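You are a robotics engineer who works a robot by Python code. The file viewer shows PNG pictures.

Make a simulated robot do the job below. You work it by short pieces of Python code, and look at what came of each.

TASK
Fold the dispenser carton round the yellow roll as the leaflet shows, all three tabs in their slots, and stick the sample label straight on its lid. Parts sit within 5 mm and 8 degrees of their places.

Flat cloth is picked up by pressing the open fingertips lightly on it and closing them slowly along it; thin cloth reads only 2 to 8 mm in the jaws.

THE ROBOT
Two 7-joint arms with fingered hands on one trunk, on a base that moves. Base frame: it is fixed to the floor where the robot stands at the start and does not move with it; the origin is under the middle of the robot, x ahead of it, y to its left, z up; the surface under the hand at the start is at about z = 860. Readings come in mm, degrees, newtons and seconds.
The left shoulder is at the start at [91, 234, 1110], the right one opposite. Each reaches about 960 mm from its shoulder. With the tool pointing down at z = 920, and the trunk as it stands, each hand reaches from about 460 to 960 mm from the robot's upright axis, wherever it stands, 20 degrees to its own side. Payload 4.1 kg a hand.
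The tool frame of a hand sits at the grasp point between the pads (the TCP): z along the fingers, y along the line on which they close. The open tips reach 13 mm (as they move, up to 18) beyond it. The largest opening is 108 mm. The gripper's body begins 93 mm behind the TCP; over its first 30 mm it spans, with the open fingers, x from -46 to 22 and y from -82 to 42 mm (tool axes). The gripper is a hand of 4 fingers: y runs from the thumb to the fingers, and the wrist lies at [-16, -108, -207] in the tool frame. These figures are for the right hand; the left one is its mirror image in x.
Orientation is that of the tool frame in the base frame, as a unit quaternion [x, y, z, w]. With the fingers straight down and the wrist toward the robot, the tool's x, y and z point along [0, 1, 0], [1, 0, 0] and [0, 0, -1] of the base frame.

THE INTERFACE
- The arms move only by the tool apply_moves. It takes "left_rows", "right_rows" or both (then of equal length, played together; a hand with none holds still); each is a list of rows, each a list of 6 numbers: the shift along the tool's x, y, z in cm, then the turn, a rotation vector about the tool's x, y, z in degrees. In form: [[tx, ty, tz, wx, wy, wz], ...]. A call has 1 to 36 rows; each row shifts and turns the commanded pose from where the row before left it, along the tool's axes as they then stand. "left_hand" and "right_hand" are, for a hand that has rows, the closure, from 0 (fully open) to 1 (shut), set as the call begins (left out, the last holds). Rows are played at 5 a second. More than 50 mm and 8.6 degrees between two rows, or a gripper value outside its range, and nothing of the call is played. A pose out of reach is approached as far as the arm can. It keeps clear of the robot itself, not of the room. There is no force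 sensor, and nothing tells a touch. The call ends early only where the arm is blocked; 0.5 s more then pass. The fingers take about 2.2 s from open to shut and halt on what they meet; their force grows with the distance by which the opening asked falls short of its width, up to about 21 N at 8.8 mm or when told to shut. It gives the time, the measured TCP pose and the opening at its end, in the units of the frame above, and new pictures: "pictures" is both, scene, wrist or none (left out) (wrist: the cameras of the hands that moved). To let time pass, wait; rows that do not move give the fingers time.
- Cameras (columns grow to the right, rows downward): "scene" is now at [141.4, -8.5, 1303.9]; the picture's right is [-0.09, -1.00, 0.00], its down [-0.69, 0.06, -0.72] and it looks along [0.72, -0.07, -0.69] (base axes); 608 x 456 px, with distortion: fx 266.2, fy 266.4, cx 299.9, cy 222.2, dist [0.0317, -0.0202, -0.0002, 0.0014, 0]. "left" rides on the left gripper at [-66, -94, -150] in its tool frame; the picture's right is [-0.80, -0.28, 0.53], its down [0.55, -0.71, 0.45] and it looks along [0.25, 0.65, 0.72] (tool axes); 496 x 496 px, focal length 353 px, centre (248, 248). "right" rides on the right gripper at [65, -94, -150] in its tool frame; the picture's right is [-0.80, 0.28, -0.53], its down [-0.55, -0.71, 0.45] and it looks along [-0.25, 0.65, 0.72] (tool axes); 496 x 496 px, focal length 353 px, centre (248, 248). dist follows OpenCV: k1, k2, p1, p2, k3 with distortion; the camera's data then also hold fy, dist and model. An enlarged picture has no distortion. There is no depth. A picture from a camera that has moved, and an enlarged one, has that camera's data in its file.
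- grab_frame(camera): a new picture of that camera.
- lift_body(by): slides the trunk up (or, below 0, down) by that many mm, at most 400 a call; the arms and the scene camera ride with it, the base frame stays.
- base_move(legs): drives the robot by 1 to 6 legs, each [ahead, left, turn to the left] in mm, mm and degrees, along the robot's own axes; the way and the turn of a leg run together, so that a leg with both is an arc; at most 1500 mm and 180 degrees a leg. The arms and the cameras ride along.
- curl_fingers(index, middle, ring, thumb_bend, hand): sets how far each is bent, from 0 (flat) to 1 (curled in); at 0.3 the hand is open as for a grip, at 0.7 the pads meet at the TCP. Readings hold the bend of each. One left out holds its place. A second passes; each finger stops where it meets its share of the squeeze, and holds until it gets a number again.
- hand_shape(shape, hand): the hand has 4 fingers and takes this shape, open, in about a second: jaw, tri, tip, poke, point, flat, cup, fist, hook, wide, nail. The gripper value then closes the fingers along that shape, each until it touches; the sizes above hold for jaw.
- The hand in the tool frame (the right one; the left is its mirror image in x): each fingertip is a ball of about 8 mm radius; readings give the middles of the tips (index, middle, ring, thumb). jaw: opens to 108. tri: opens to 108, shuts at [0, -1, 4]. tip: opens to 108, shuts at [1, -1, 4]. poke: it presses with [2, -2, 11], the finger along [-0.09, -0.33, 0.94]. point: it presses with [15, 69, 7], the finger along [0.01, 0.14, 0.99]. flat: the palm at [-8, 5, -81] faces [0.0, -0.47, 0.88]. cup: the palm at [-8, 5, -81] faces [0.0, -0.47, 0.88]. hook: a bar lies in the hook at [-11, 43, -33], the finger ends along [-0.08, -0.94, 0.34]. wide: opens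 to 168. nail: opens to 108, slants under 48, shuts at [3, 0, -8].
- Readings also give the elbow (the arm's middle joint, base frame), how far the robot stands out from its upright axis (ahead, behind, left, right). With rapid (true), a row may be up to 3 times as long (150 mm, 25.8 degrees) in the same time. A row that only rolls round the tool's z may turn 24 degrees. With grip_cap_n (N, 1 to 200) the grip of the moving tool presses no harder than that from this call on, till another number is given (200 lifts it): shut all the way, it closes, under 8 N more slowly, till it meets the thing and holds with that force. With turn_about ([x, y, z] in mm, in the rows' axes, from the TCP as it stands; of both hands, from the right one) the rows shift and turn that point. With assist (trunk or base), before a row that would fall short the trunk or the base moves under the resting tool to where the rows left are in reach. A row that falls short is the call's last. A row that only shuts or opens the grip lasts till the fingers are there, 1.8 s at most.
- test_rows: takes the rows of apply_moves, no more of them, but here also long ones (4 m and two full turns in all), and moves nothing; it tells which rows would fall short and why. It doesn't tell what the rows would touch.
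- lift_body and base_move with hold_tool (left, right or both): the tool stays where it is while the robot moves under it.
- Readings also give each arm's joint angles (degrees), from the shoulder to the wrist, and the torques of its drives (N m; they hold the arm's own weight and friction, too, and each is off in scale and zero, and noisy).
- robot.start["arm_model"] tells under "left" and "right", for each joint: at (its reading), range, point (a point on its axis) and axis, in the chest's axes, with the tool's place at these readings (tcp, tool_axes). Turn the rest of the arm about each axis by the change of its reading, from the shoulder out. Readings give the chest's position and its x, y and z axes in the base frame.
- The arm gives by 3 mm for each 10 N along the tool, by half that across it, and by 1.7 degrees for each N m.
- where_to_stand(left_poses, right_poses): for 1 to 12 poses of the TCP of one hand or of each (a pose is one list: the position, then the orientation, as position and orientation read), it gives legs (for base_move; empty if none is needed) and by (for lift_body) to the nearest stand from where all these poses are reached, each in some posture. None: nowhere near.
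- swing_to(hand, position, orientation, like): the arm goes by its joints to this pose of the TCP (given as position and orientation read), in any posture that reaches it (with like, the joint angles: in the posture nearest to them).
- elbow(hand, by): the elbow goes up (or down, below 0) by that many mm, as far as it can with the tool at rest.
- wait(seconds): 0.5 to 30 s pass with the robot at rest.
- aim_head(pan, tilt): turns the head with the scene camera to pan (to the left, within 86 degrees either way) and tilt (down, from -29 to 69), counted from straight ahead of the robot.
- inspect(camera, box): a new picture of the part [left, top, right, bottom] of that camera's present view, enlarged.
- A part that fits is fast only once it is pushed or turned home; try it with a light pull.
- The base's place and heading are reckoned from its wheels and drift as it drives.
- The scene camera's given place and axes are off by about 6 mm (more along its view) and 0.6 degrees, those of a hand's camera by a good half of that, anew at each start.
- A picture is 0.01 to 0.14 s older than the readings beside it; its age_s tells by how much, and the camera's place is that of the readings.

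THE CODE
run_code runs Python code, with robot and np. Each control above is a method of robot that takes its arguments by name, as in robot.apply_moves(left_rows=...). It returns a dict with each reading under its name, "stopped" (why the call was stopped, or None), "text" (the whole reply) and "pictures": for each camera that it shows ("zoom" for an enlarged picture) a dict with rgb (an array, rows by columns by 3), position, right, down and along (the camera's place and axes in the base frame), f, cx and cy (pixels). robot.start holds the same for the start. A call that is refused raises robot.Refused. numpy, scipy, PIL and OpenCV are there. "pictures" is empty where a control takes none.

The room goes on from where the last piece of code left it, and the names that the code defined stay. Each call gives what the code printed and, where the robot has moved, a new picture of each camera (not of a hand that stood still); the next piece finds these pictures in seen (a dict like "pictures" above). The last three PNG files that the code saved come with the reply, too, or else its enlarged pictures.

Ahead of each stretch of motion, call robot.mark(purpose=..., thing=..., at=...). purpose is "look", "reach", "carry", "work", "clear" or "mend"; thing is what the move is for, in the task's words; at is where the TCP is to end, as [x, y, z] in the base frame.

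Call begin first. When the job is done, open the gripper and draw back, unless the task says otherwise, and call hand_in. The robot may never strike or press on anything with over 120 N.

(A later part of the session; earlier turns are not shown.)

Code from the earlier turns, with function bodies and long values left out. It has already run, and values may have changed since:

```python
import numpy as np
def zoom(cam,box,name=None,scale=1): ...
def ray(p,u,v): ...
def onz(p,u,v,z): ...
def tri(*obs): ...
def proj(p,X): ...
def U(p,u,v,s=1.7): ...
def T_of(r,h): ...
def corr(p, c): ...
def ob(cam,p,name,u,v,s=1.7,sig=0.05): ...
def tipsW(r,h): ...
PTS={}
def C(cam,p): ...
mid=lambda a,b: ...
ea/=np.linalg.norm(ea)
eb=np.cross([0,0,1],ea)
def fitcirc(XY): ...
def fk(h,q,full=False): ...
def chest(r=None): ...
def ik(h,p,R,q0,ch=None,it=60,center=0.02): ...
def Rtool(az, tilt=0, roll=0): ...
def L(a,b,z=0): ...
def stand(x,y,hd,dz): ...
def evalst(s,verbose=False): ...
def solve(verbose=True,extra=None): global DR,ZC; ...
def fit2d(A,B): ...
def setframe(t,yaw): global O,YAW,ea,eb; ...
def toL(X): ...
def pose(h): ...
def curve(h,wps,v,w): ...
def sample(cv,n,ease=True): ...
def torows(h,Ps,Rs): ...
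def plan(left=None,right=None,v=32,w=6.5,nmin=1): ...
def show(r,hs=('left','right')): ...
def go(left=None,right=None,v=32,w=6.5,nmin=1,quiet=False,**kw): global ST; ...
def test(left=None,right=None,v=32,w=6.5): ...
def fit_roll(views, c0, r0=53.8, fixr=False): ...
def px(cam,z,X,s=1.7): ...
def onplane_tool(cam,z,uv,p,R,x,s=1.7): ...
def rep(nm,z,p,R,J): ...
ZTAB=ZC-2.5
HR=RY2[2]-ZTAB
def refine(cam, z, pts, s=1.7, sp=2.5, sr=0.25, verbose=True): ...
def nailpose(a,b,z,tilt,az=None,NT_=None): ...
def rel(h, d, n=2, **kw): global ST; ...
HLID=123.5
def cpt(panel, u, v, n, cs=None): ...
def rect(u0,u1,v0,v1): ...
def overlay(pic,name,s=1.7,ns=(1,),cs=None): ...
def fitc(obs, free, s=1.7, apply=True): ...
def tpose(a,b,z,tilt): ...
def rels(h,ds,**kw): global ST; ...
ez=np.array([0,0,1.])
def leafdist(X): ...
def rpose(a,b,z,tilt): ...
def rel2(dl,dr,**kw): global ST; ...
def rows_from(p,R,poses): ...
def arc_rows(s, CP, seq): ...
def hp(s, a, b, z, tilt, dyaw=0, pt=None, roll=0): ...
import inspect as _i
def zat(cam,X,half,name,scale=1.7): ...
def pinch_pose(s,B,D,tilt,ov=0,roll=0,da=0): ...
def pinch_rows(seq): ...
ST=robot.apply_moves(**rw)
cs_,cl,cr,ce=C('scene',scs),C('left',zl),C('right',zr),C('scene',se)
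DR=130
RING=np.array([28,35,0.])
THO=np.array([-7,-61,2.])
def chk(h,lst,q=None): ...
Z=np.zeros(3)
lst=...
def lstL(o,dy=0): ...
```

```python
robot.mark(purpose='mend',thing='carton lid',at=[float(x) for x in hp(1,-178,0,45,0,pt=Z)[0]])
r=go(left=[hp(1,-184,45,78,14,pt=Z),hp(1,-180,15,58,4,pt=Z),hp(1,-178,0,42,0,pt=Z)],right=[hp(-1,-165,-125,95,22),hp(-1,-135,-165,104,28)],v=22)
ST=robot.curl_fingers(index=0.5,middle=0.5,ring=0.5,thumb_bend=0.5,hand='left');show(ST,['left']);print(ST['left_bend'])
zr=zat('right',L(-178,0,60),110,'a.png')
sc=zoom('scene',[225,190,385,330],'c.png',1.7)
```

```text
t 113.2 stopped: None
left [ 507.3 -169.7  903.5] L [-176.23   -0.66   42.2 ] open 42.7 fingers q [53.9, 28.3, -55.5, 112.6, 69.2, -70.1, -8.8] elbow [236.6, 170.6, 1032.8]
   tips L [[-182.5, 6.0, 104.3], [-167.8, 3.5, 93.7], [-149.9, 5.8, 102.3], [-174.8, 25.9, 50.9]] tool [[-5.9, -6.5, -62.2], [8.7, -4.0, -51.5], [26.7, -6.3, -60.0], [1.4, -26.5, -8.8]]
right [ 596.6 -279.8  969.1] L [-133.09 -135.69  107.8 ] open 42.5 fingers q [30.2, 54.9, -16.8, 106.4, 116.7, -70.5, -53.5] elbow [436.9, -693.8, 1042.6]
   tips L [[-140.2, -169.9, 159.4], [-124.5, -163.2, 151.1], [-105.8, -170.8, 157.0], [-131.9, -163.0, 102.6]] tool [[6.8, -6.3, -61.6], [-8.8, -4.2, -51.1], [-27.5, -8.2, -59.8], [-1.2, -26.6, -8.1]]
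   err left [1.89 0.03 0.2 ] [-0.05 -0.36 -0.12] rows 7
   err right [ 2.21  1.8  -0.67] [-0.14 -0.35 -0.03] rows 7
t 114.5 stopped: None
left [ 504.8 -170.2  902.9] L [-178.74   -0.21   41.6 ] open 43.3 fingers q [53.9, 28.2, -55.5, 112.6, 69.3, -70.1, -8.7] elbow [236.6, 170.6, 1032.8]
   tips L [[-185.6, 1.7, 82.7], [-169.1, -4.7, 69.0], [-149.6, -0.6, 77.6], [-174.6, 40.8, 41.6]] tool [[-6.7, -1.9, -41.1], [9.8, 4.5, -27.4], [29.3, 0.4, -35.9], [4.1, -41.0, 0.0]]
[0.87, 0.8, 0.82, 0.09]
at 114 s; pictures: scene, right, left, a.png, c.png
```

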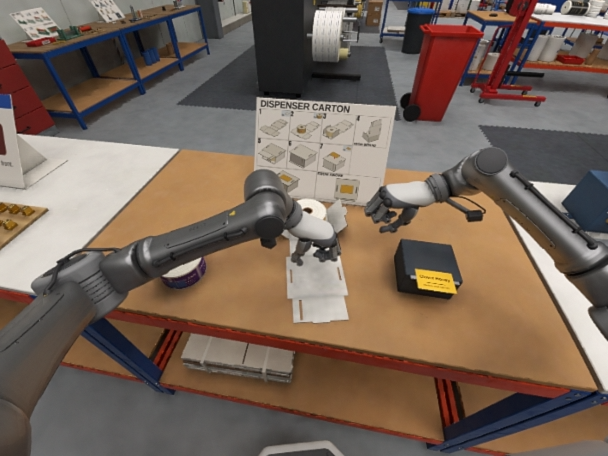

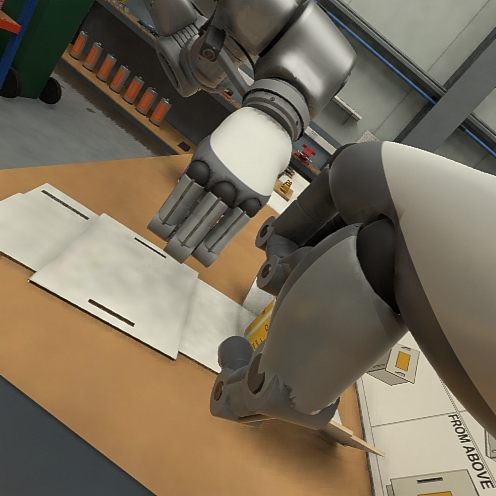

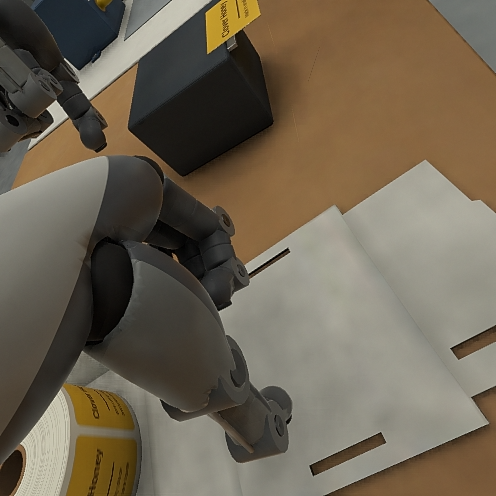

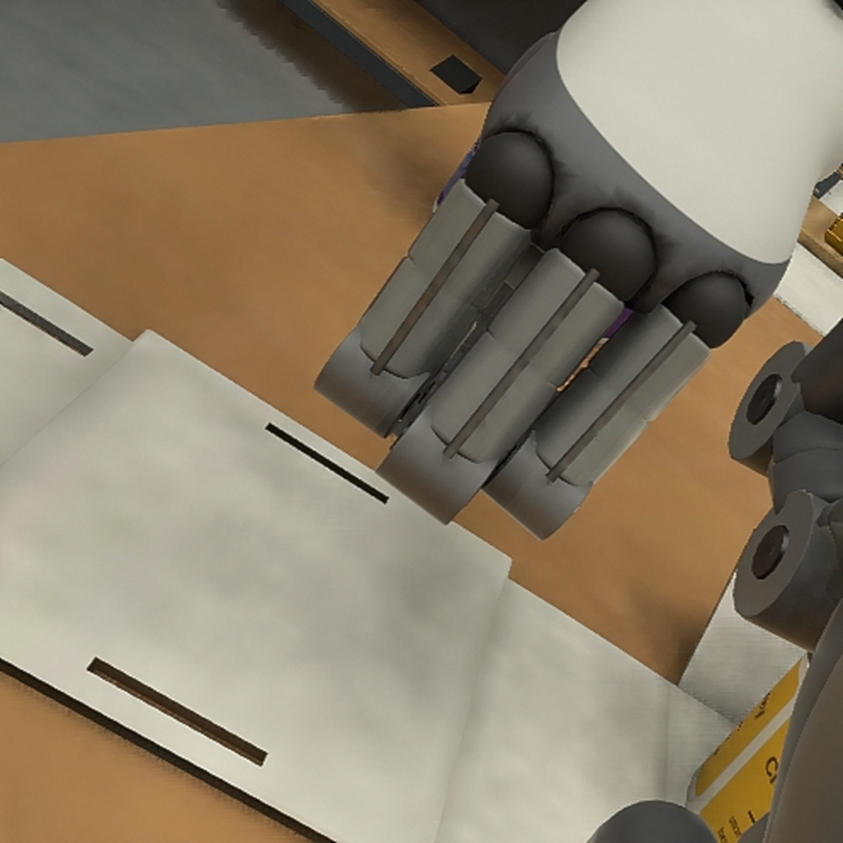

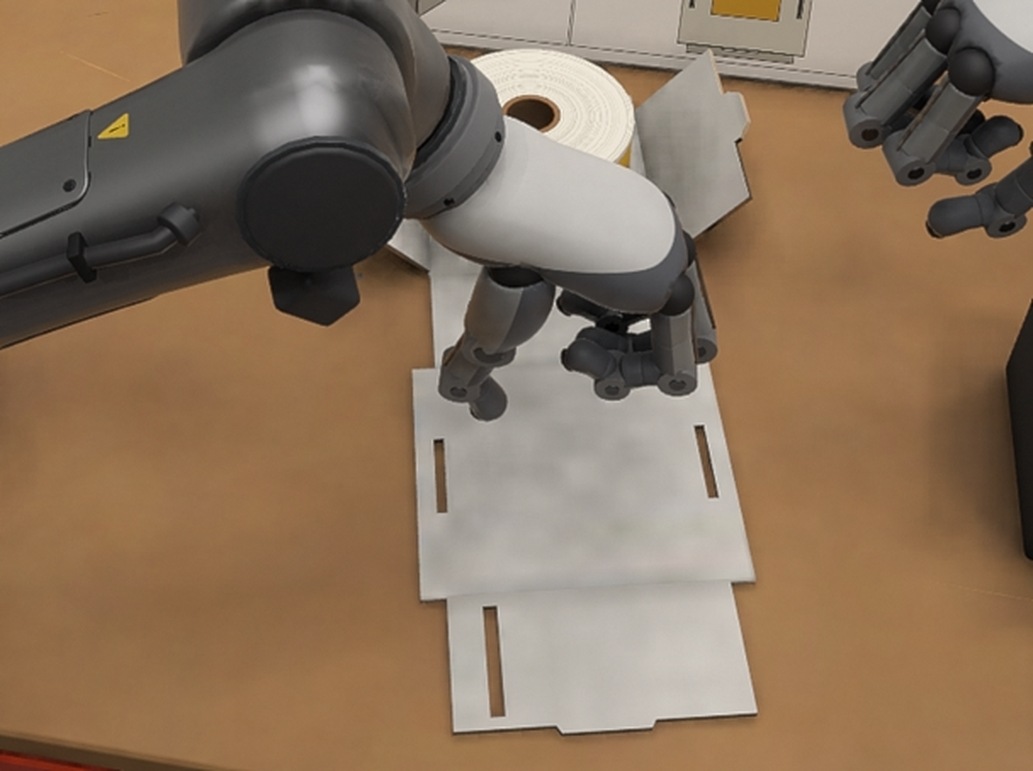

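```python
ST=robot.wait(seconds=1.0);show(ST,['left']);print(ST['left_bend'])
```

```text
t 115.5 stopped: None
left [ 504.8 -170.2  902.9] L [-178.74   -0.21   41.6 ] open 45.6 fingers q [53.9, 28.2, -55.5, 112.6, 69.3, -70.1, -8.7] elbow [236.6, 170.6, 1032.8]
   tips L [[-187.1, -7.1, 65.9], [-167.9, -20.1, 54.1], [-150.4, -15.7, 61.6], [-173.6, 45.0, 38.6]] tool [[-8.2, 6.9, -24.3], [10.9, 19.9, -12.4], [28.5, 15.4, -19.9], [5.0, -45.2, 3.0]]
[0.79, 0.71, 0.73, 0.42]
at 115 s; pictures: scene
```

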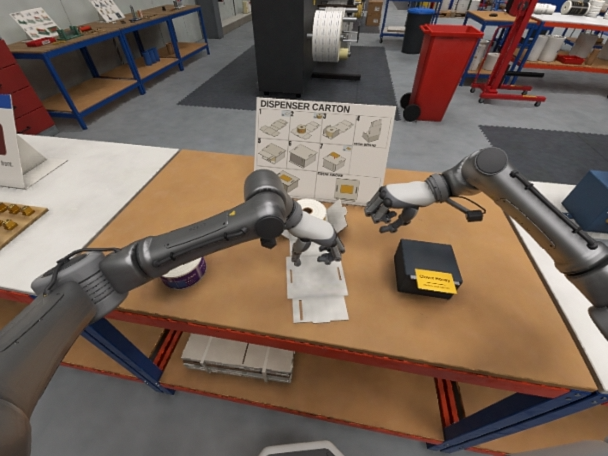

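```python
ST=robot.wait(seconds=3.0);show(ST,['left']);print(ST['left_bend'])
```

```text
t 118.5 stopped: None
left [ 504.8 -170.2  902.9] L [-178.74   -0.21   41.6 ] open 49.1 fingers q [53.9, 28.2, -55.5, 112.6, 69.3, -70.1, -8.7] elbow [236.6, 170.6, 1032.8]
   tips L [[-186.7, -27.4, 40.1], [-168.7, -35.0, 38.1], [-149.8, -35.5, 41.8], [-176.1, 34.7, 38.4]] tool [[-7.9, 27.2, 1.5], [10.1, 34.8, 3.6], [29.0, 35.2, -0.1], [2.6, -34.9, 3.2]]
[0.57, 0.5, 0.5, 0.51]
at 118 s; pictures: scene, left
```

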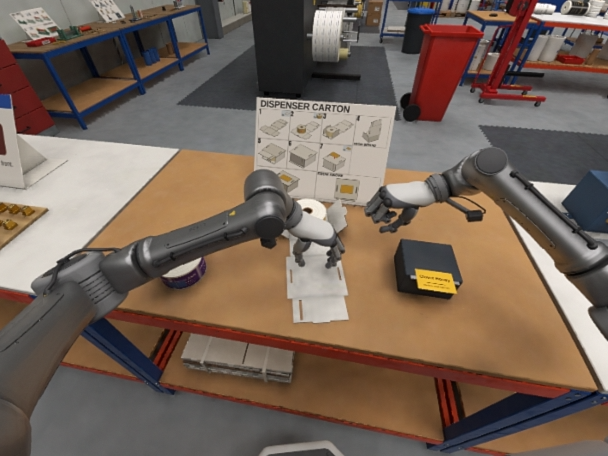

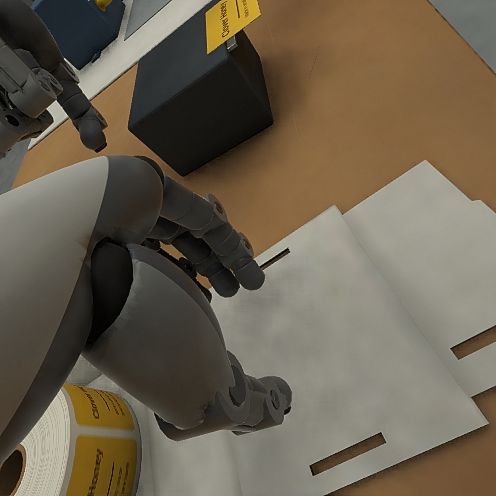

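```python
zr=zat('right',L(-172,-20,70),75,'a.png')
sc=zat('scene',L(-172,0,55),36,'b.png')
zl=zoom('left',[130,170,330,450],'c.png',1.7)
```

```text
at 118 s; pictures: a.png, b.png, c.png
```

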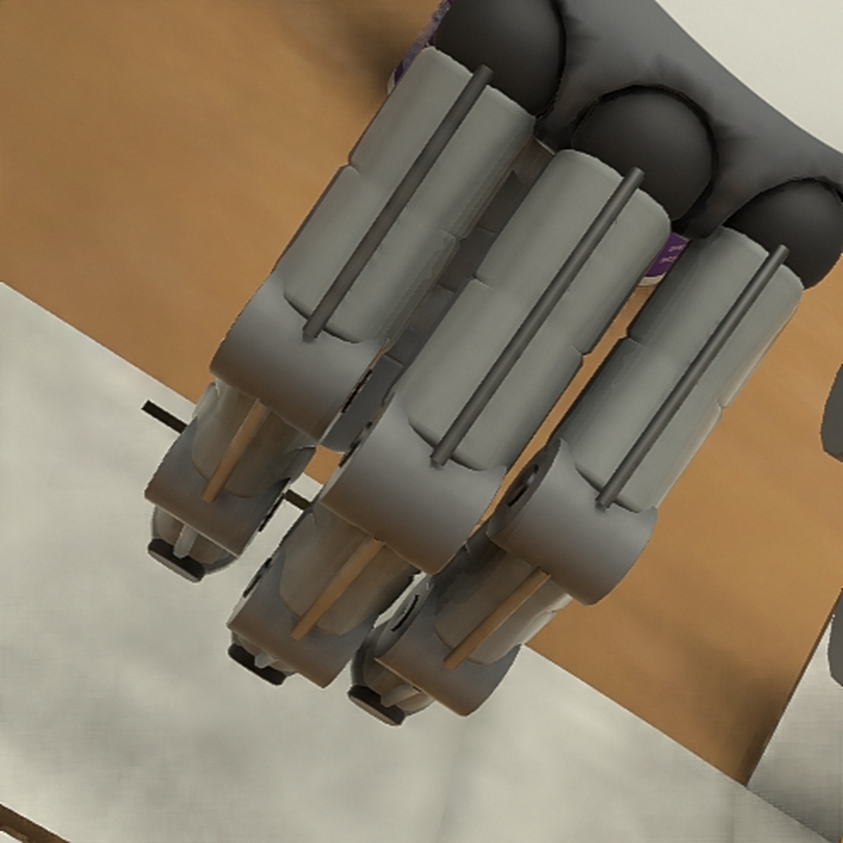

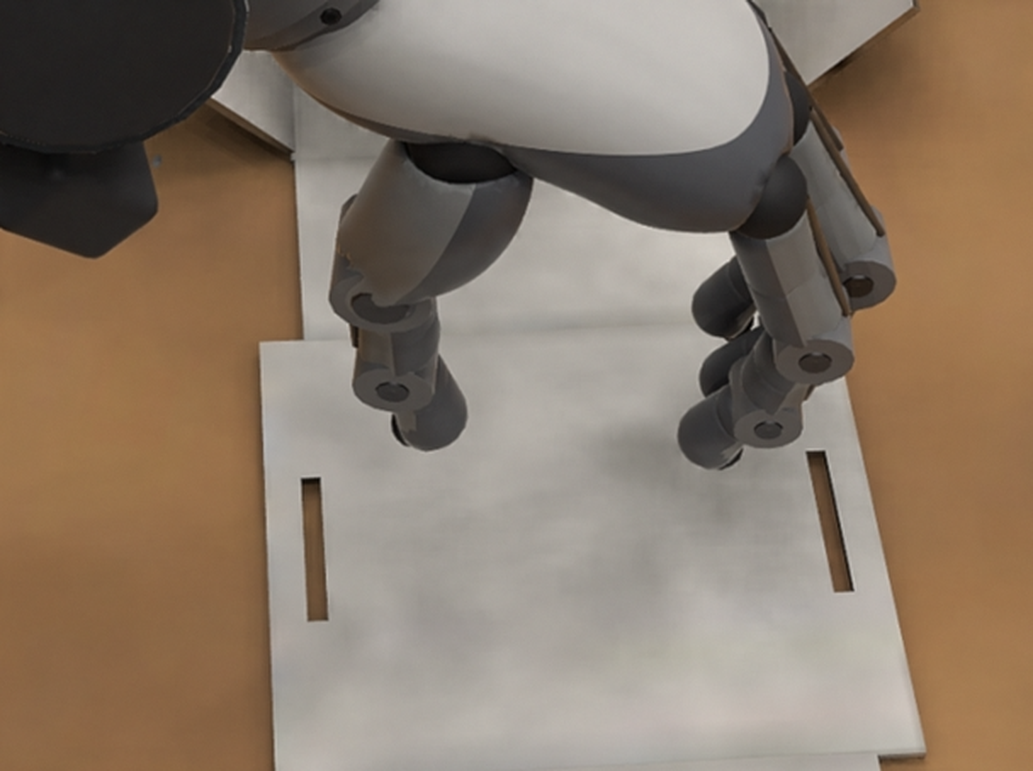

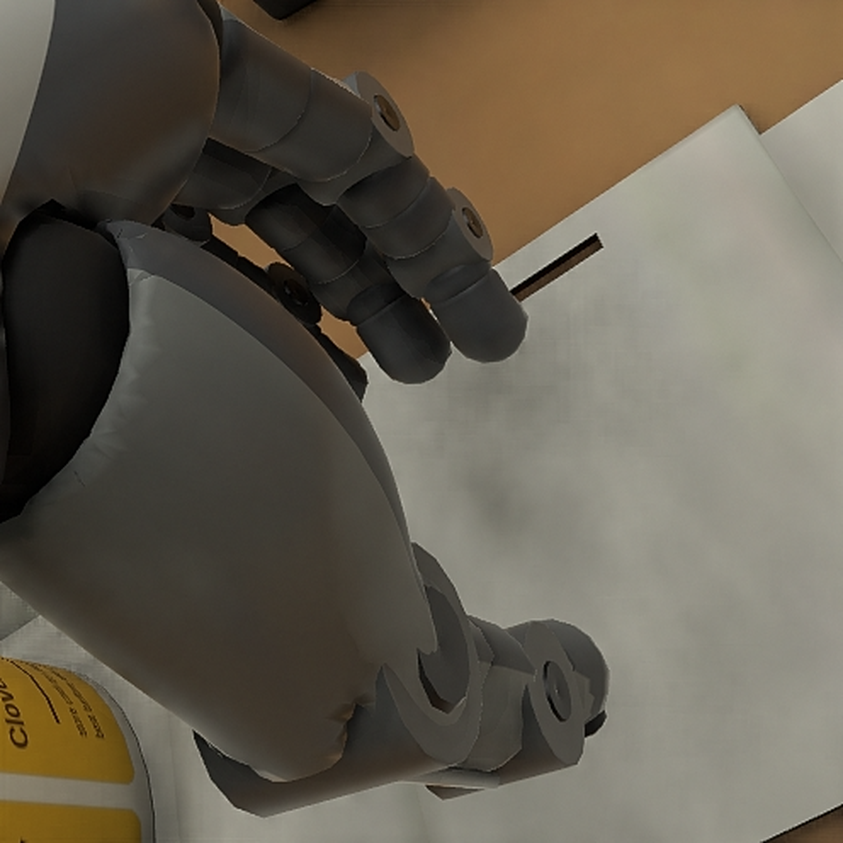

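```python
cs_,cl,cr=C('scene',sc),C('left',zl),C('right',zr)
p,R=pose('left');J={}
for k,v in {'iPIP':[(cs_,816,362),(cl,388,112)],'iDIP':[(cs_,768,430),(cl,471,221)],'itip':[(cs_,711,436),(cl,490,325)],'tIP':[(cs_,392,391),(cl,556,690)],'ttip':[(cs_,435,416),(cl,558,670)],'iMCP':[(cs_,768,198),(cr,497,45)]}.items():
    X,e=tri(*[U(*o) for o in v]);J[k]=R.T@(X-p);print(k,np.round(J[k],1),np.round(e,1))
robot.mark(purpose='carry',thing='carton',at=[float(x) for x in p-29.5*ez-130*ea])
ds=[-ez*x for x in (9,9,6,3.5,2,0)]+[-ea*x for x in (4,8,10,10,8)]
r=rel2(ds,None,grip_cap_n=200)
print(ST['left_joint torques'])
sc=zoom('scene',[225,190,385,350],'c.png',1.7)
```

```text
iPIP [-18.7  46.5 -39.6] [0.8 0.8]
iDIP [-16.7  38.9 -14.1] [0.4 0.4]
itip [-7.2 28.5  0.8] [0.8 0.8]
tIP [ -7.  -43.4 -22.2] [0.3 0.3]
ttip [  1.5 -33.4  -0.5] [0.6 0.6]
iMCP [-11.8  33.4 -86. ] [0.6 0.6]
t 121.2 stopped: None
left [ 468.7 -186.3  875.4] L [-218.23   -2.08   14.1 ] open 55.0 fingers q [49.4, 28.5, -58.7, 118.0, 63.1, -69.3, -5.3] elbow [214.6, 170.2, 1011.9]
   tips L [[-226.9, -35.1, 10.7], [-208.2, -36.9, 10.6], [-189.3, -37.3, 14.4], [-215.3, 33.9, 10.8]] tool [[-8.6, 33.0, 3.4], [10.1, 34.8, 3.6], [29.0, 35.2, -0.1], [2.8, -36.0, 3.3]]
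[15.74, 1.96, 7.99, 3.94, -1.03, 0.22, 0.01]
at 121 s; pictures: scene, left, c.png
```

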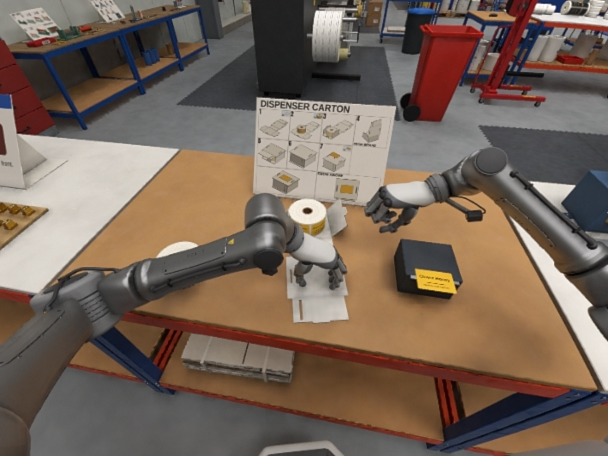

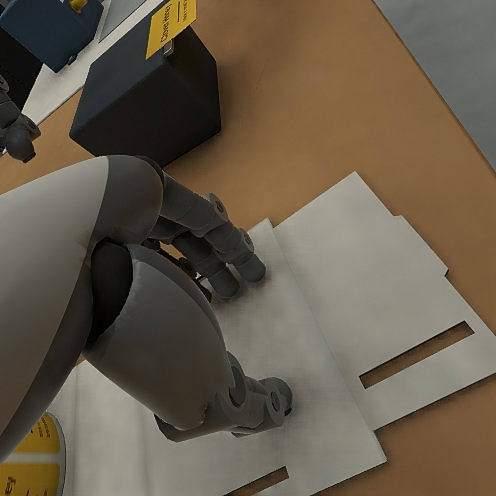

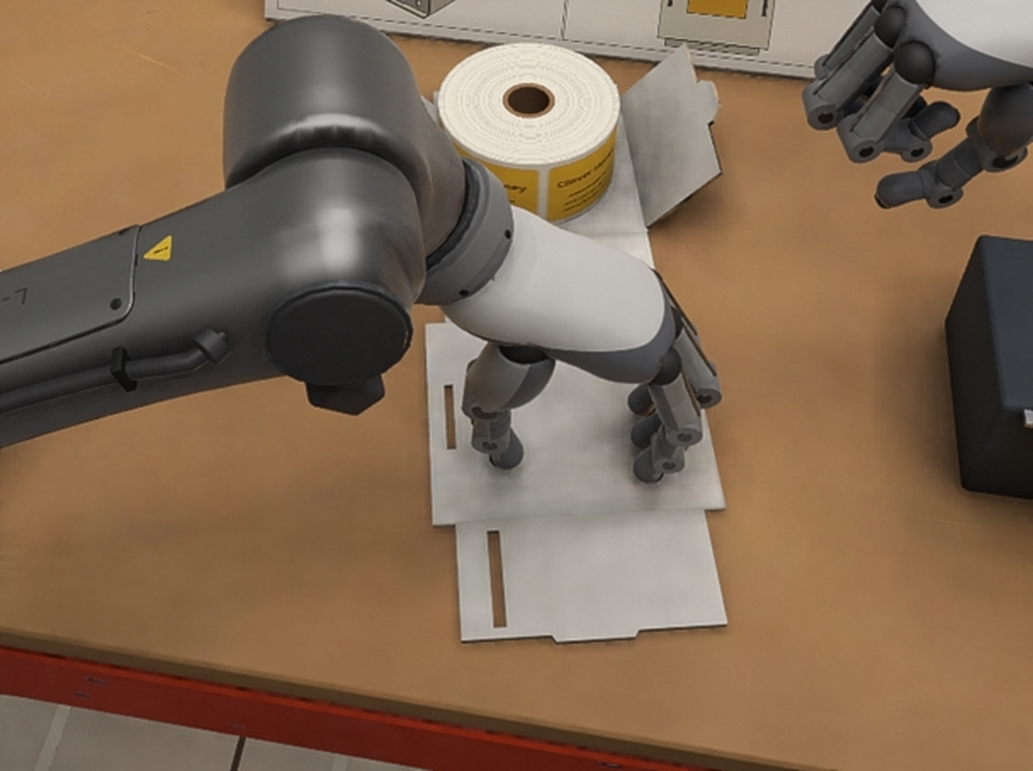

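```python
t0=np.array(ST['left_joint torques'])
r=rel2([-ez*2,-ez*2,0*ez,0*ez],None);t1=np.array(ST['left_joint torques'])
r=rel2([-ea*x for x in (3,5,5,3)],None);t2=np.array(ST['left_joint torques'])
print(t0,t1,t2)
def Jac(h):
    cp,cR=chest();P_,Rt,pts,axs=fk(h,np.array(ST[h+'_joint angles'],float),True)
    Jv=(np.cross(axs,P_-pts)@cR.T)/1000
    return Jv@np.stack([ea,eb,ez],1)
Jm=Jac('left');print(np.round(Jm,3))
for a_,b_ in ((t1,t0),(t2,t1)):
    print('force by hand',np.linalg.lstsq(Jm[4:],(a_-b_)[4:],rcond=None)[0],np.linalg.lstsq(Jm,(a_-b_),rcond=None)[0])
sc=zoom('scene',[225,190,385,350],'c.png',1.7)
```

```text
t 122.5 stopped: None
left [ 470.6 -185.1  874.9] L [-216.02   -1.65   13.6 ] open 53.8 fingers q [49.3, 28.4, -58.6, 117.7, 63.0, -69.1, -5.6] elbow [214.3, 168.5, 1009.0]
   tips L [[-226.3, -35.1, 8.2], [-205.4, -35.7, 9.0], [-187.1, -36.9, 14.2], [-212.8, 32.3, 10.3]] tool [[-10.3, 33.4, 5.5], [10.6, 34.0, 4.9], [29.0, 35.2, -0.1], [3.1, -34.0, 3.1]]
t 123.8 stopped: None
left [ 456.2 -188.7  875.5] L [-230.74    0.23   14.2 ] open 50.6 fingers q [48.6, 28.6, -59.3, 120.3, 61.2, -70.0, -3.3] elbow [213.3, 168.5, 1006.9]
   tips L [[-241.4, -31.8, 9.0], [-221.2, -34.5, 9.8], [-201.7, -34.9, 14.6], [-227.0, 31.9, 10.5]] tool [[-10.8, 32.0, 5.1], [9.4, 34.7, 4.5], [29.0, 35.2, -0.1], [3.8, -31.7, 3.7]]
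[15.74  1.96  7.99  3.94 -1.03  0.22  0.01] [11.12  0.95  2.46  0.88  0.02 -0.72 -0.06] [11.16 -0.24  2.93  3.43  0.63 -0.49 -0.08]
[[ 0.25 -0.11  0.38]
 [ 0.29  0.51 -0.12]
 [ 0.3  -0.03  0.37]
 [-0.32 -0.14  0.23]
 [-0.23 -0.03 -0.04]
 [ 0.01 -0.21  0.11]
 [-0.04 -0.01  0.01]]
force by hand [ -0.79  -4.34 -17.08] [  0.34  -5.41 -15.06]
force by hand [  0.19  -6.72 -10.87] [-4.84  1.49  4.7 ]
at 124 s; pictures: scene, left, c.png
```

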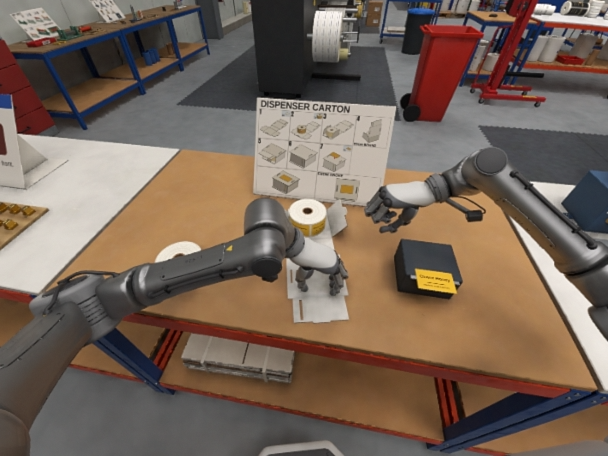

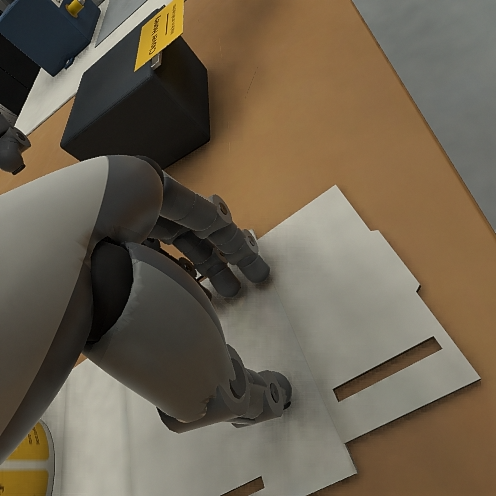

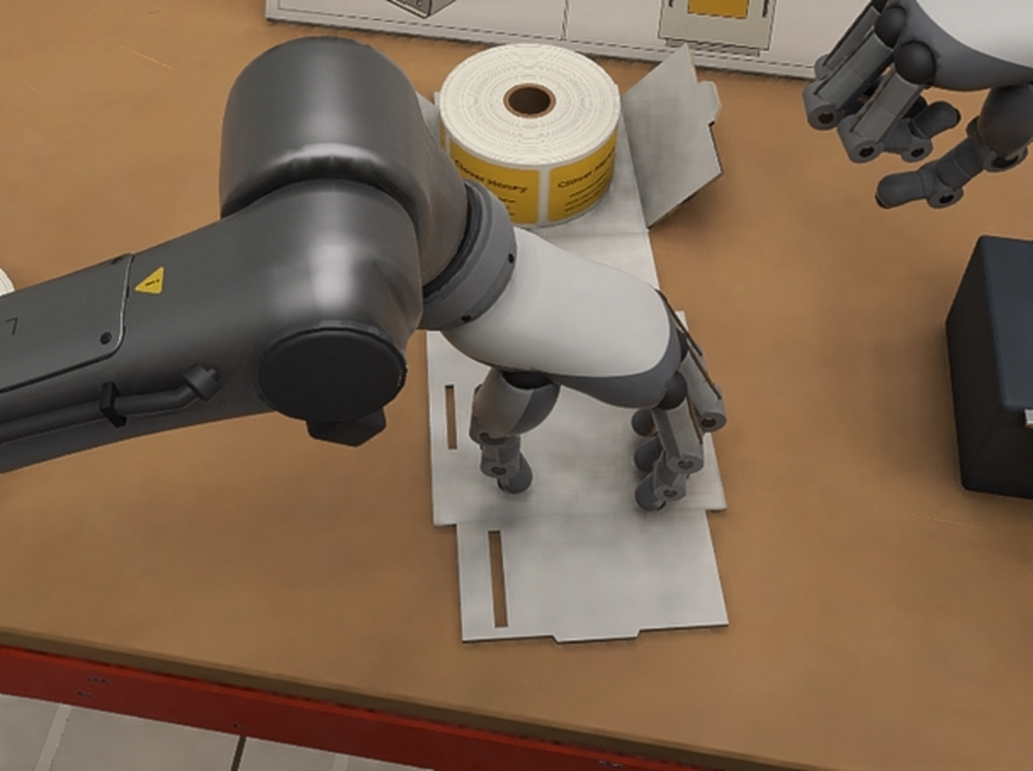

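```python
IDXL=np.array([-9,34,4.])
off=4*ea+5.7*ez
def add(P,d): return (P[0]+d,P[1])
Lp=[add(hp(1,-236,-30,40,0,pt=IDXL),off),add(hp(1,-140,55,78,1,pt=IDXL),off),add(hp(1,20,84,80,2,pt=IDXL),off),add(hp(1,66,84,70,2,pt=IDXL),off),add(hp(1,75,84,48,2,pt=IDXL),off)]
Rp=[hp(-1,-20,-120,98,20,dyaw=-8),hp(-1,60,-78,80,15,dyaw=-15),hp(-1,78,-69,55,15,dyaw=-15)]
test(left=Lp,right=Rp)
chk('left',[('end',hp(1,75,84,16,2,pt=IDXL))]);chk('right',[('end',hp(-1,78,-69,22,15,dyaw=-15))])
p,R=hp(-1,78,-69,22,15,dyaw=-15)
for nm,t in (('wrist',[-16,-108,-207]),('ringPIP',[-28,30,-33]),('palm',[-51,0,-100]),('palm2',[-51,-70,-140])): print(nm,leafdist(p+R@np.array(t,float)))
p,R=hp(1,75,84,16,2,pt=IDXL)
for nm,t in (('wrist',[16,-108,-207]),('ringPIP',[28,48,-40]),('ringtip',[28,35,0]),('palm',[51,0,-100])): print(nm,leafdist(p+R@np.array(t,float)))
```

```text
14 left hand would fall short: row 14 (row 14: the arm is stretched; short by 8.0 mm and 0.0 degrees; the last pose is in reach with the trunk moved by -50.0 mm; with assist the robot looks for a place from which the rows are in reach)
left fingertips at the last pose, as now bent (base frame): [[711.0, 2.0, 905.0], [731.0, 7.0, 906.0], [748.0, 13.0, 910.0], [700.0, 67.0, 903.0]]
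right fingertips at the last pose, as now bent (base frame): [[761.0, -134.0, 973.0], [775.0, -127.0, 963.0], [793.0, -132.0, 971.0], [768.0, -139.0, 917.0]]
left end [ 80.   8. -39.  11.  92. -77. -82.] 11.0 0.3 elb [-243.  238.  310.] wrist [ 90. 233. 222.] cam [ 18. 217. 165.]
right end [ 57.  28. -32.  57.  91. -66. -56.] 0.0 0.0 elb [-276. -275.  203.] wrist [  59. -198.  192.] cam [ -12. -149.  141.]
wrist [98.61]
ringPIP [18.11]
palm [27.52]
palm2 [39.66]
wrist [170.6]
ringPIP [42.8]
ringtip [25.1]
palm [62.26]
at 124 s; pictures: scene
```

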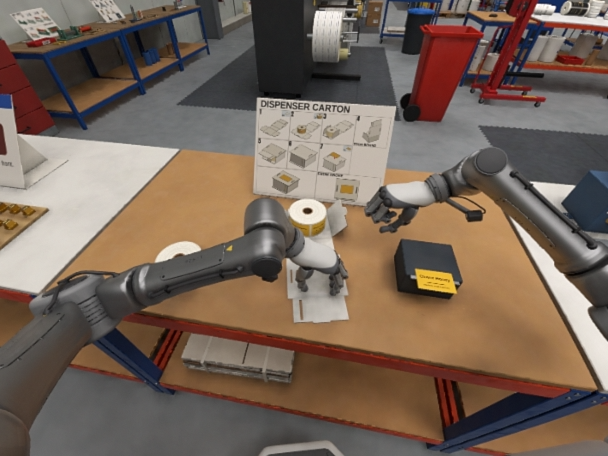

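```python
def Rh(a,b,z,f=1): return hp(-1,a,b,z,15,dyaw=-4*f,roll=-14*f)
def Lh(a,b,z,f=1): return hp(1,a,b,z,2,pt=IDXL,dyaw=20*f,roll=-6*f)
p,R=Rh(76,-70,24)
for nm,t in (('wrist',[-16,-108,-207]),('ringPIP',[-28,30,-33]),('idxPIP',[9,30,-33]),('idxDIP',[9,-2,-30]),('IP',[6,-49,-21]),('palm',[-51,0,-100]),('palm2',[-51,-70,-140])): X=p+R@np.array(t,float);print(nm,leafdist(X),np.round(toL(X)))
p,R=Lh(77,85,18)
for nm,t in (('wrist',[16,-108,-207]),('ringPIP',[28,48,-40]),('ringtip',[28,35,0]),('idxDIP',[-9,41,-14]),('idxPIP',[-10,48,-40]),('thumb',[3,-35,3]),('palm',[51,0,-100])): X=p+R@np.array(t,float);print(nm,leafdist(X),np.round(toL(X)))
Lp=[add(Lh(-236,-30,40,0),off),add(Lh(-140,55,78,.3),off),add(Lh(20,84,82,.8),off),add(Lh(68,85,72),off),add(Lh(78,85,52),off)]
Rp=[Rh(-20,-120,98,.5),Rh(58,-80,82),Rh(76,-70,58)]
test(left=Lp+[Lh(77,85,18)],right=Rp+[Rh(76,-70,24)])
```

```text
wrist [112.94] [  41. -200.  190.]
ringPIP [40.62] [ 97. -23.  68.]
idxPIP [66.99] [ 61. -20.  59.]
idxDIP [54.78] [ 61. -50.  48.]
IP [31.85] [ 66. -94.  27.]
palm [56.26] [102. -71. 128.]
palm2 [58.55] [  92. -148.  147.]
wrist [226.75] [ 28. 234. 220.]
ringPIP [49.28] [111.  86.  66.]
ringtip [31.1] [111.  97.  26.]
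idxDIP [61.73] [77. 79. 36.]
idxPIP [74.85] [76. 73. 63.]
thumb [83.29] [ 65. 154.  15.]
palm [90.6] [110. 141. 125.]
15 every row is in reach
left fingertips at the last pose, as now bent (base frame): [[708.0, 1.0, 869.0], [726.0, 13.0, 872.0], [739.0, 24.0, 878.0], [676.0, 59.0, 867.0]]
right fingertips at the last pose, as now bent (base frame): [[746.0, -142.0, 939.0], [760.0, -132.0, 933.0], [777.0, -134.0, 945.0], [766.0, -140.0, 886.0]]
at 124 s; pictures: scene
```

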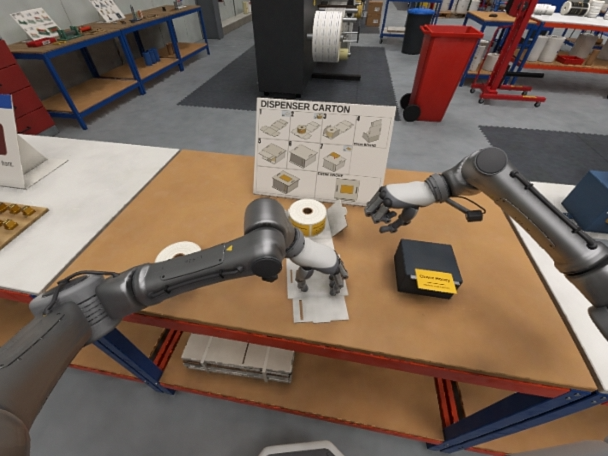

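```python
def Rh(a,b,z,f=1): return hp(-1,a,b,z,15,dyaw=7*f,roll=-12*f)
p,R=Rh(79,-70,24)
for nm,t in (('wrist',[-16,-108,-207]),('ringPIP',[-28,30,-33]),('idxPIP',[9,30,-33]),('IP',[6,-49,-21]),('MCP',[9,-54,-52]),('palm',[-51,0,-100]),('palm2',[-51,-70,-140])): X=p+R@np.array(t,float);print(nm,leafdist(X),np.round(toL(X)))
Lp=[add(Lh(-236,-30,40,0),off),add(Lh(-140,55,78,.3),off),add(Lh(20,84,82,.8),off),add(Lh(68,85,72),off),add(Lh(78,85,48),off),add(Lh(77,85,20),off)]
Rp=[Rh(-20,-120,98,.5),Rh(62,-80,82),Rh(79,-70,55),Rh(79,-70,25)]
robot.mark(purpose='mend',thing='carton side walls',at=[float(x) for x in Lp[-1][0]])
r=go(left=Lp,right=Rp,v=26)
zl=zat('left',L(60,85,25),90,'a.png')
zr=zat('right',L(60,-80,25),90,'b.png')
sc=zoom('scene',[235,165,375,270],'c.png',1.7)
```

```text
wrist [88.88] [  74. -196.  197.]
ringPIP [44.34] [ 92. -18.  65.]
idxPIP [70.02] [ 56. -22.  58.]
IP [25.78] [ 74. -95.  29.]
MCP [43.09] [  67. -108.   56.]
palm [52.69] [108. -61. 127.]
palm2 [43.87] [ 113. -138.  149.]
t 128.3 stopped: None
left [698.9  34.7 880.9] L [ 76.59 120.06  19.6 ] open 55.7 fingers q [60.8, 26.4, -47.1, 68.8, 76.3, -59.1, -33.0] elbow [271.0, 160.5, 1072.5]
   tips L [[80.8, 83.8, 16.3], [98.6, 90.0, 18.1], [115.6, 97.0, 24.8], [67.4, 154.1, 15.0]] tool [[-8.8, 35.2, 5.0], [10.1, 35.5, 5.0], [29.0, 35.2, -0.1], [2.7, -35.4, 2.4]]
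right [ 753.4 -115.1  884.3] L [ 72.87 -39.3   23.  ] open 42.5 fingers q [59.7, 28.2, -32.7, 54.7, 97.1, -75.3, -81.0] elbow [519.0, -454.3, 1079.8]
   tips L [[57.0, -62.0, 78.8], [73.5, -55.4, 72.5], [90.9, -59.2, 83.6], [77.1, -66.7, 24.8]] tool [[6.8, -6.3, -61.6], [-8.8, -4.2, -51.1], [-27.5, -8.2, -59.8], [-1.2, -26.6, -8.1]]
   err left [-0.83 -0.41 -8.56] [-0.28  0.32  0.06] rows 18
   err right [-3.03  1.29  0.89] [-0.01  0.14 -0.09] rows 18
at 128 s; pictures: scene, right, left, a.png, b.png, c.png
```

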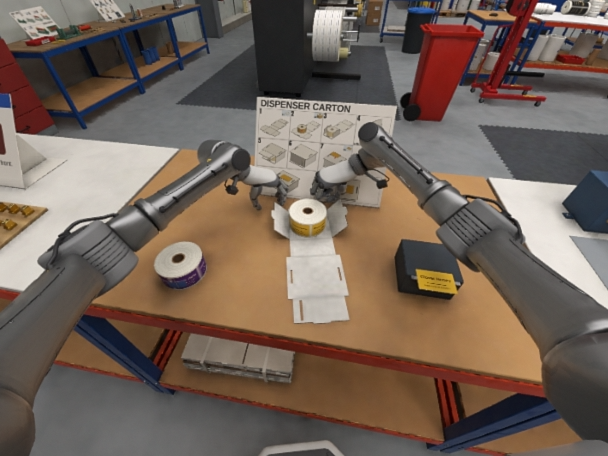

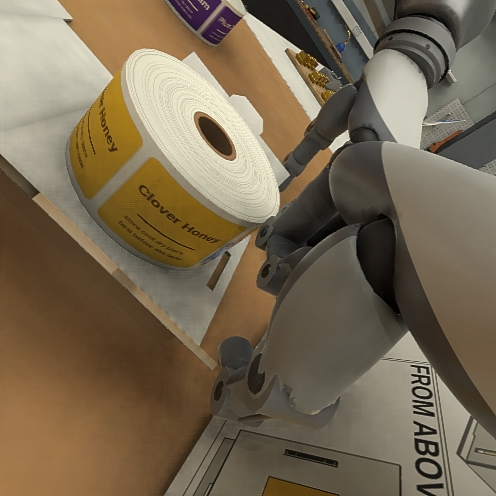

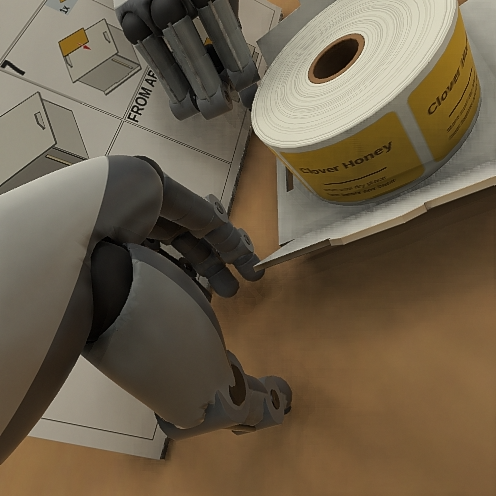

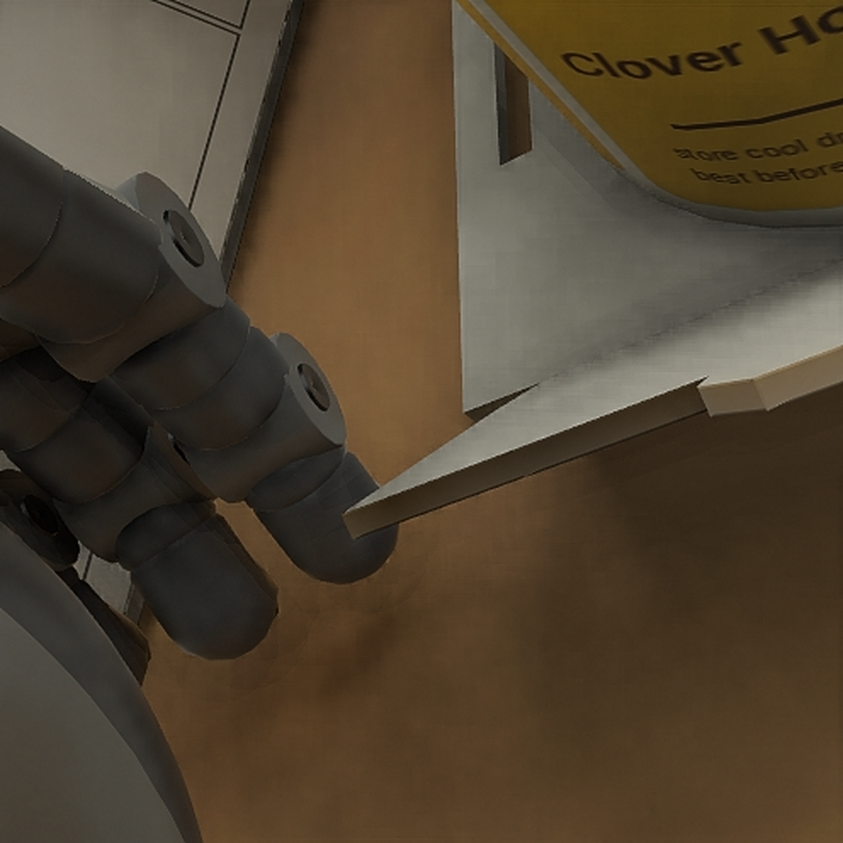

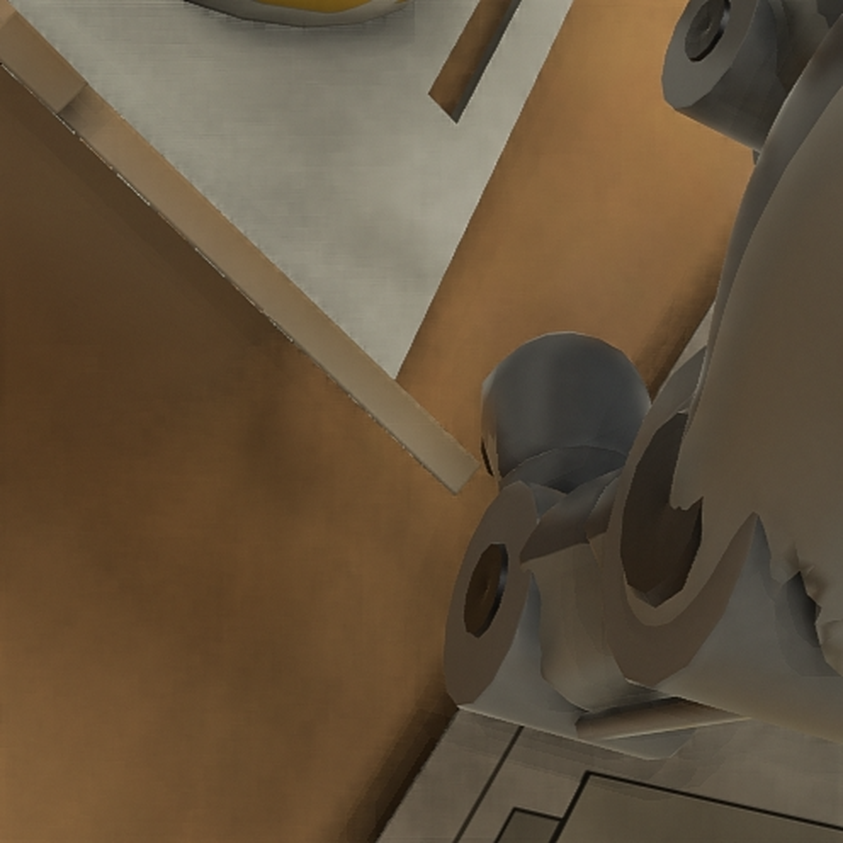

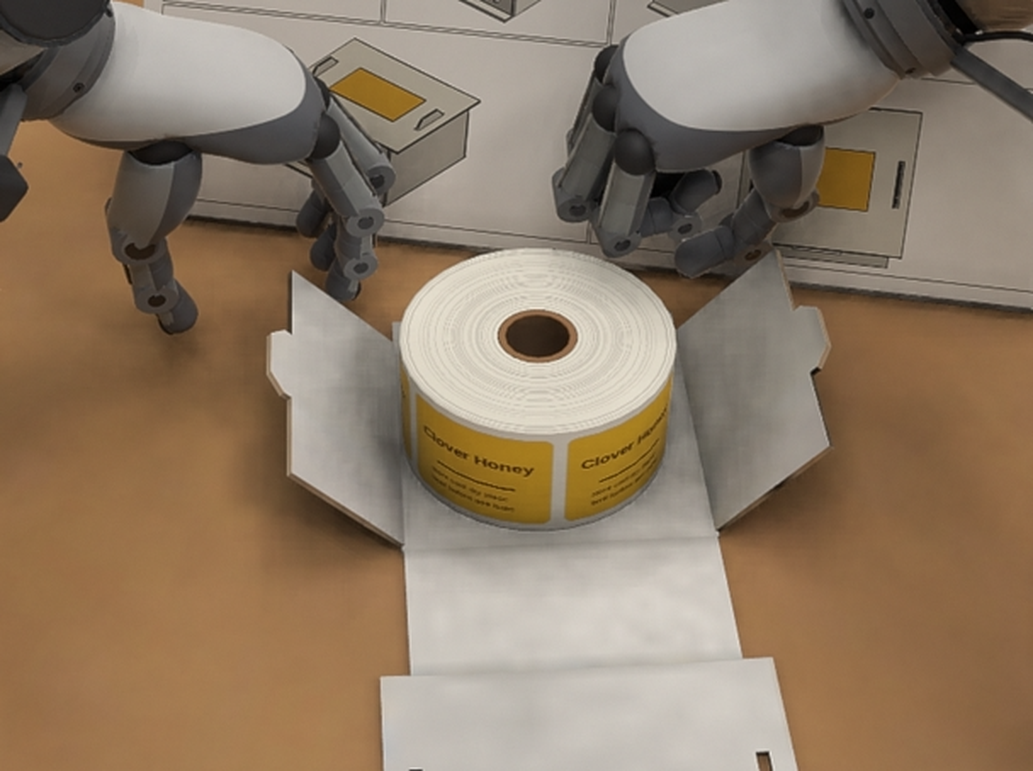

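```python
cs_,cl,cr=C('scene',sc),C('left',zl),C('right',zr)
for k,v in {'R IP hub':[(cs_,753,256),(cr,485,590)],'R idxPIP hub':[(cs_,621,245),(cr,708,28)],'R wall corner':[(cs_,777,251),(cr,479,466)],'L wall corner':[(cs_,294,271),(cl,343,516)],'L DIP hub':[(cs_,361,267),(cl,314,386)],'L PIP hub':[(cs_,366,220),(cl,183,237)]}.items():
    X,e=tri(*[U(*o) for o in v]);print(k,np.round(toL(X),1),np.round(e,1))
print('roll centre',toL(onz(*U(cs_,537,335),ZTAB+55.8)),toL(onz(*U(cs_,537,335),ZTAB+53.3)))
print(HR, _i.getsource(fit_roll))
```

```text
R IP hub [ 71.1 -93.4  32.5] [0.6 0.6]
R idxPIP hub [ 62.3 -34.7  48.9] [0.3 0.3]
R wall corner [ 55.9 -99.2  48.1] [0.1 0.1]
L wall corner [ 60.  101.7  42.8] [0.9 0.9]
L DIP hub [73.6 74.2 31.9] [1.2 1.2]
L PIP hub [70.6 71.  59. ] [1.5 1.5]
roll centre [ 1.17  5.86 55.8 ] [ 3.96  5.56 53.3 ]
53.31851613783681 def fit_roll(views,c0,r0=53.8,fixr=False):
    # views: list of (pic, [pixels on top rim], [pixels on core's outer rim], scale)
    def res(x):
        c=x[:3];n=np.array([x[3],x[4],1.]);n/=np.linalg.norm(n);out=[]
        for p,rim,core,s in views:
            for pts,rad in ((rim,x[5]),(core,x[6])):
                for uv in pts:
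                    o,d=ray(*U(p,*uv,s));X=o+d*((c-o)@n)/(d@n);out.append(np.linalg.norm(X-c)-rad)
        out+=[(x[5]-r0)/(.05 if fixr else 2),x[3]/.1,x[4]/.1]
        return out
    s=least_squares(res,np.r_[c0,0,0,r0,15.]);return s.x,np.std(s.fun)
at 128 s; pictures: none, as the robot has not moved
```

```python
p,R=pose('right')
def onplane(pic,uv,p,R,x):
    o,d=ray(*U(pic,*uv));n=R[:,0];return o+d*((p+n*x-o)@n)/(d@n)
for k,uv,x in (('PIP',(621,245),18.7),('DIP',(684,227),16),('MCP',(632,155),12)):
    X=onplane(cs_,uv,p,R,x);print(k,np.round(toL(X),1),np.round(R.T@(X-p),1))
X,e=tri(U(cs_,684,227),U(cr,708,28));print(np.round(toL(X),1),np.round(R.T@(X-p),1),e)
X,e=tri(U(cs_,621,245),U(C('right',seen['right']),266,232,1));print(np.round(toL(X),1),np.round(R.T@(X-p),1),e)
X,e=tri(U(cs_,684,227),U(C('right',seen['right']),266,272,1));print(np.round(toL(X),1),np.round(R.T@(X-p),1),e)
```

```text
PIP [ 44.  -31.7  64.3] [ 18.7  21.6 -42.2]
DIP [ 49.2 -57.7  68.2] [ 16.   -3.3 -51.7]
MCP [ 41.2 -33.1 111.2] [ 12.   31.5 -87.6]
[ 52.8 -58.8  63.8] [ 13.5  -6.  -47.2] [1.1490680470842913, 1.1490680470841668]
[ 46.4 -32.2  61.6] [ 16.9  20.1 -39.4] [0.5180931188925494, 0.5180931188924153]
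[ 53.2 -58.9  63.5] [ 13.2  -6.2 -46.9] [1.156183786701583, 1.1561837867012164]
at 128 s; pictures: none, as the robot has not moved
```

```python
st=[2,4,5,6,9,13,16,18,18,17,14,11,7,3];print(sum(st))
dl=[-ea*x for x in st];dr=[-ea*x for x in st]
dl[0]=dl[0]+2*ez;dl[1]=dl[1]+1.5*ez
dr[0]=dr[0]+5*ez-2.5*eb;dr[1]=dr[1]+5*ez-2.5*eb
robot.mark(purpose='carry',thing='carton',at=[float(x) for x in pose('left')[0]-143*ea])
r=rel2(dl,dr)
sc=zoom('scene',[215,190,395,380],'c.png',1.7)
se=zoom('scene',[260,280,380,380],'b.png',1.7)
```

```text
143
t 131.7 stopped: None
left [564.8 -17.2 883.3] L [-67.21 120.49  22.  ] open 52.5 fingers q [46.8, 37.7, -48.7, 106.5, 61.9, -61.4, -9.0] elbow [175.0, 217.2, 1029.1]
   tips L [[-66.7, 87.4, 19.2], [-45.3, 90.4, 20.4], [-28.3, 97.3, 27.2], [-76.3, 154.6, 17.4]] tool [[-11.1, 31.1, 3.9], [10.1, 35.5, 5.0], [29.0, 35.2, -0.1], [2.7, -35.4, 2.4]]
right [ 623.4 -173.1  894.5] L [-69.32 -46.05  33.2 ] open 42.5 fingers q [40.8, 42.8, -33.4, 100.9, 93.1, -67.2, -57.2] elbow [475.3, -596.4, 1023.9]
   tips L [[-85.2, -68.8, 89.0], [-68.7, -62.2, 82.7], [-51.3, -66.0, 93.8], [-65.1, -73.5, 35.0]] tool [[6.8, -6.3, -61.6], [-8.8, -4.2, -51.1], [-27.5, -8.2, -59.8], [-1.2, -26.6, -8.1]]
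at 132 s; pictures: scene, right, left, c.png, b.png
```

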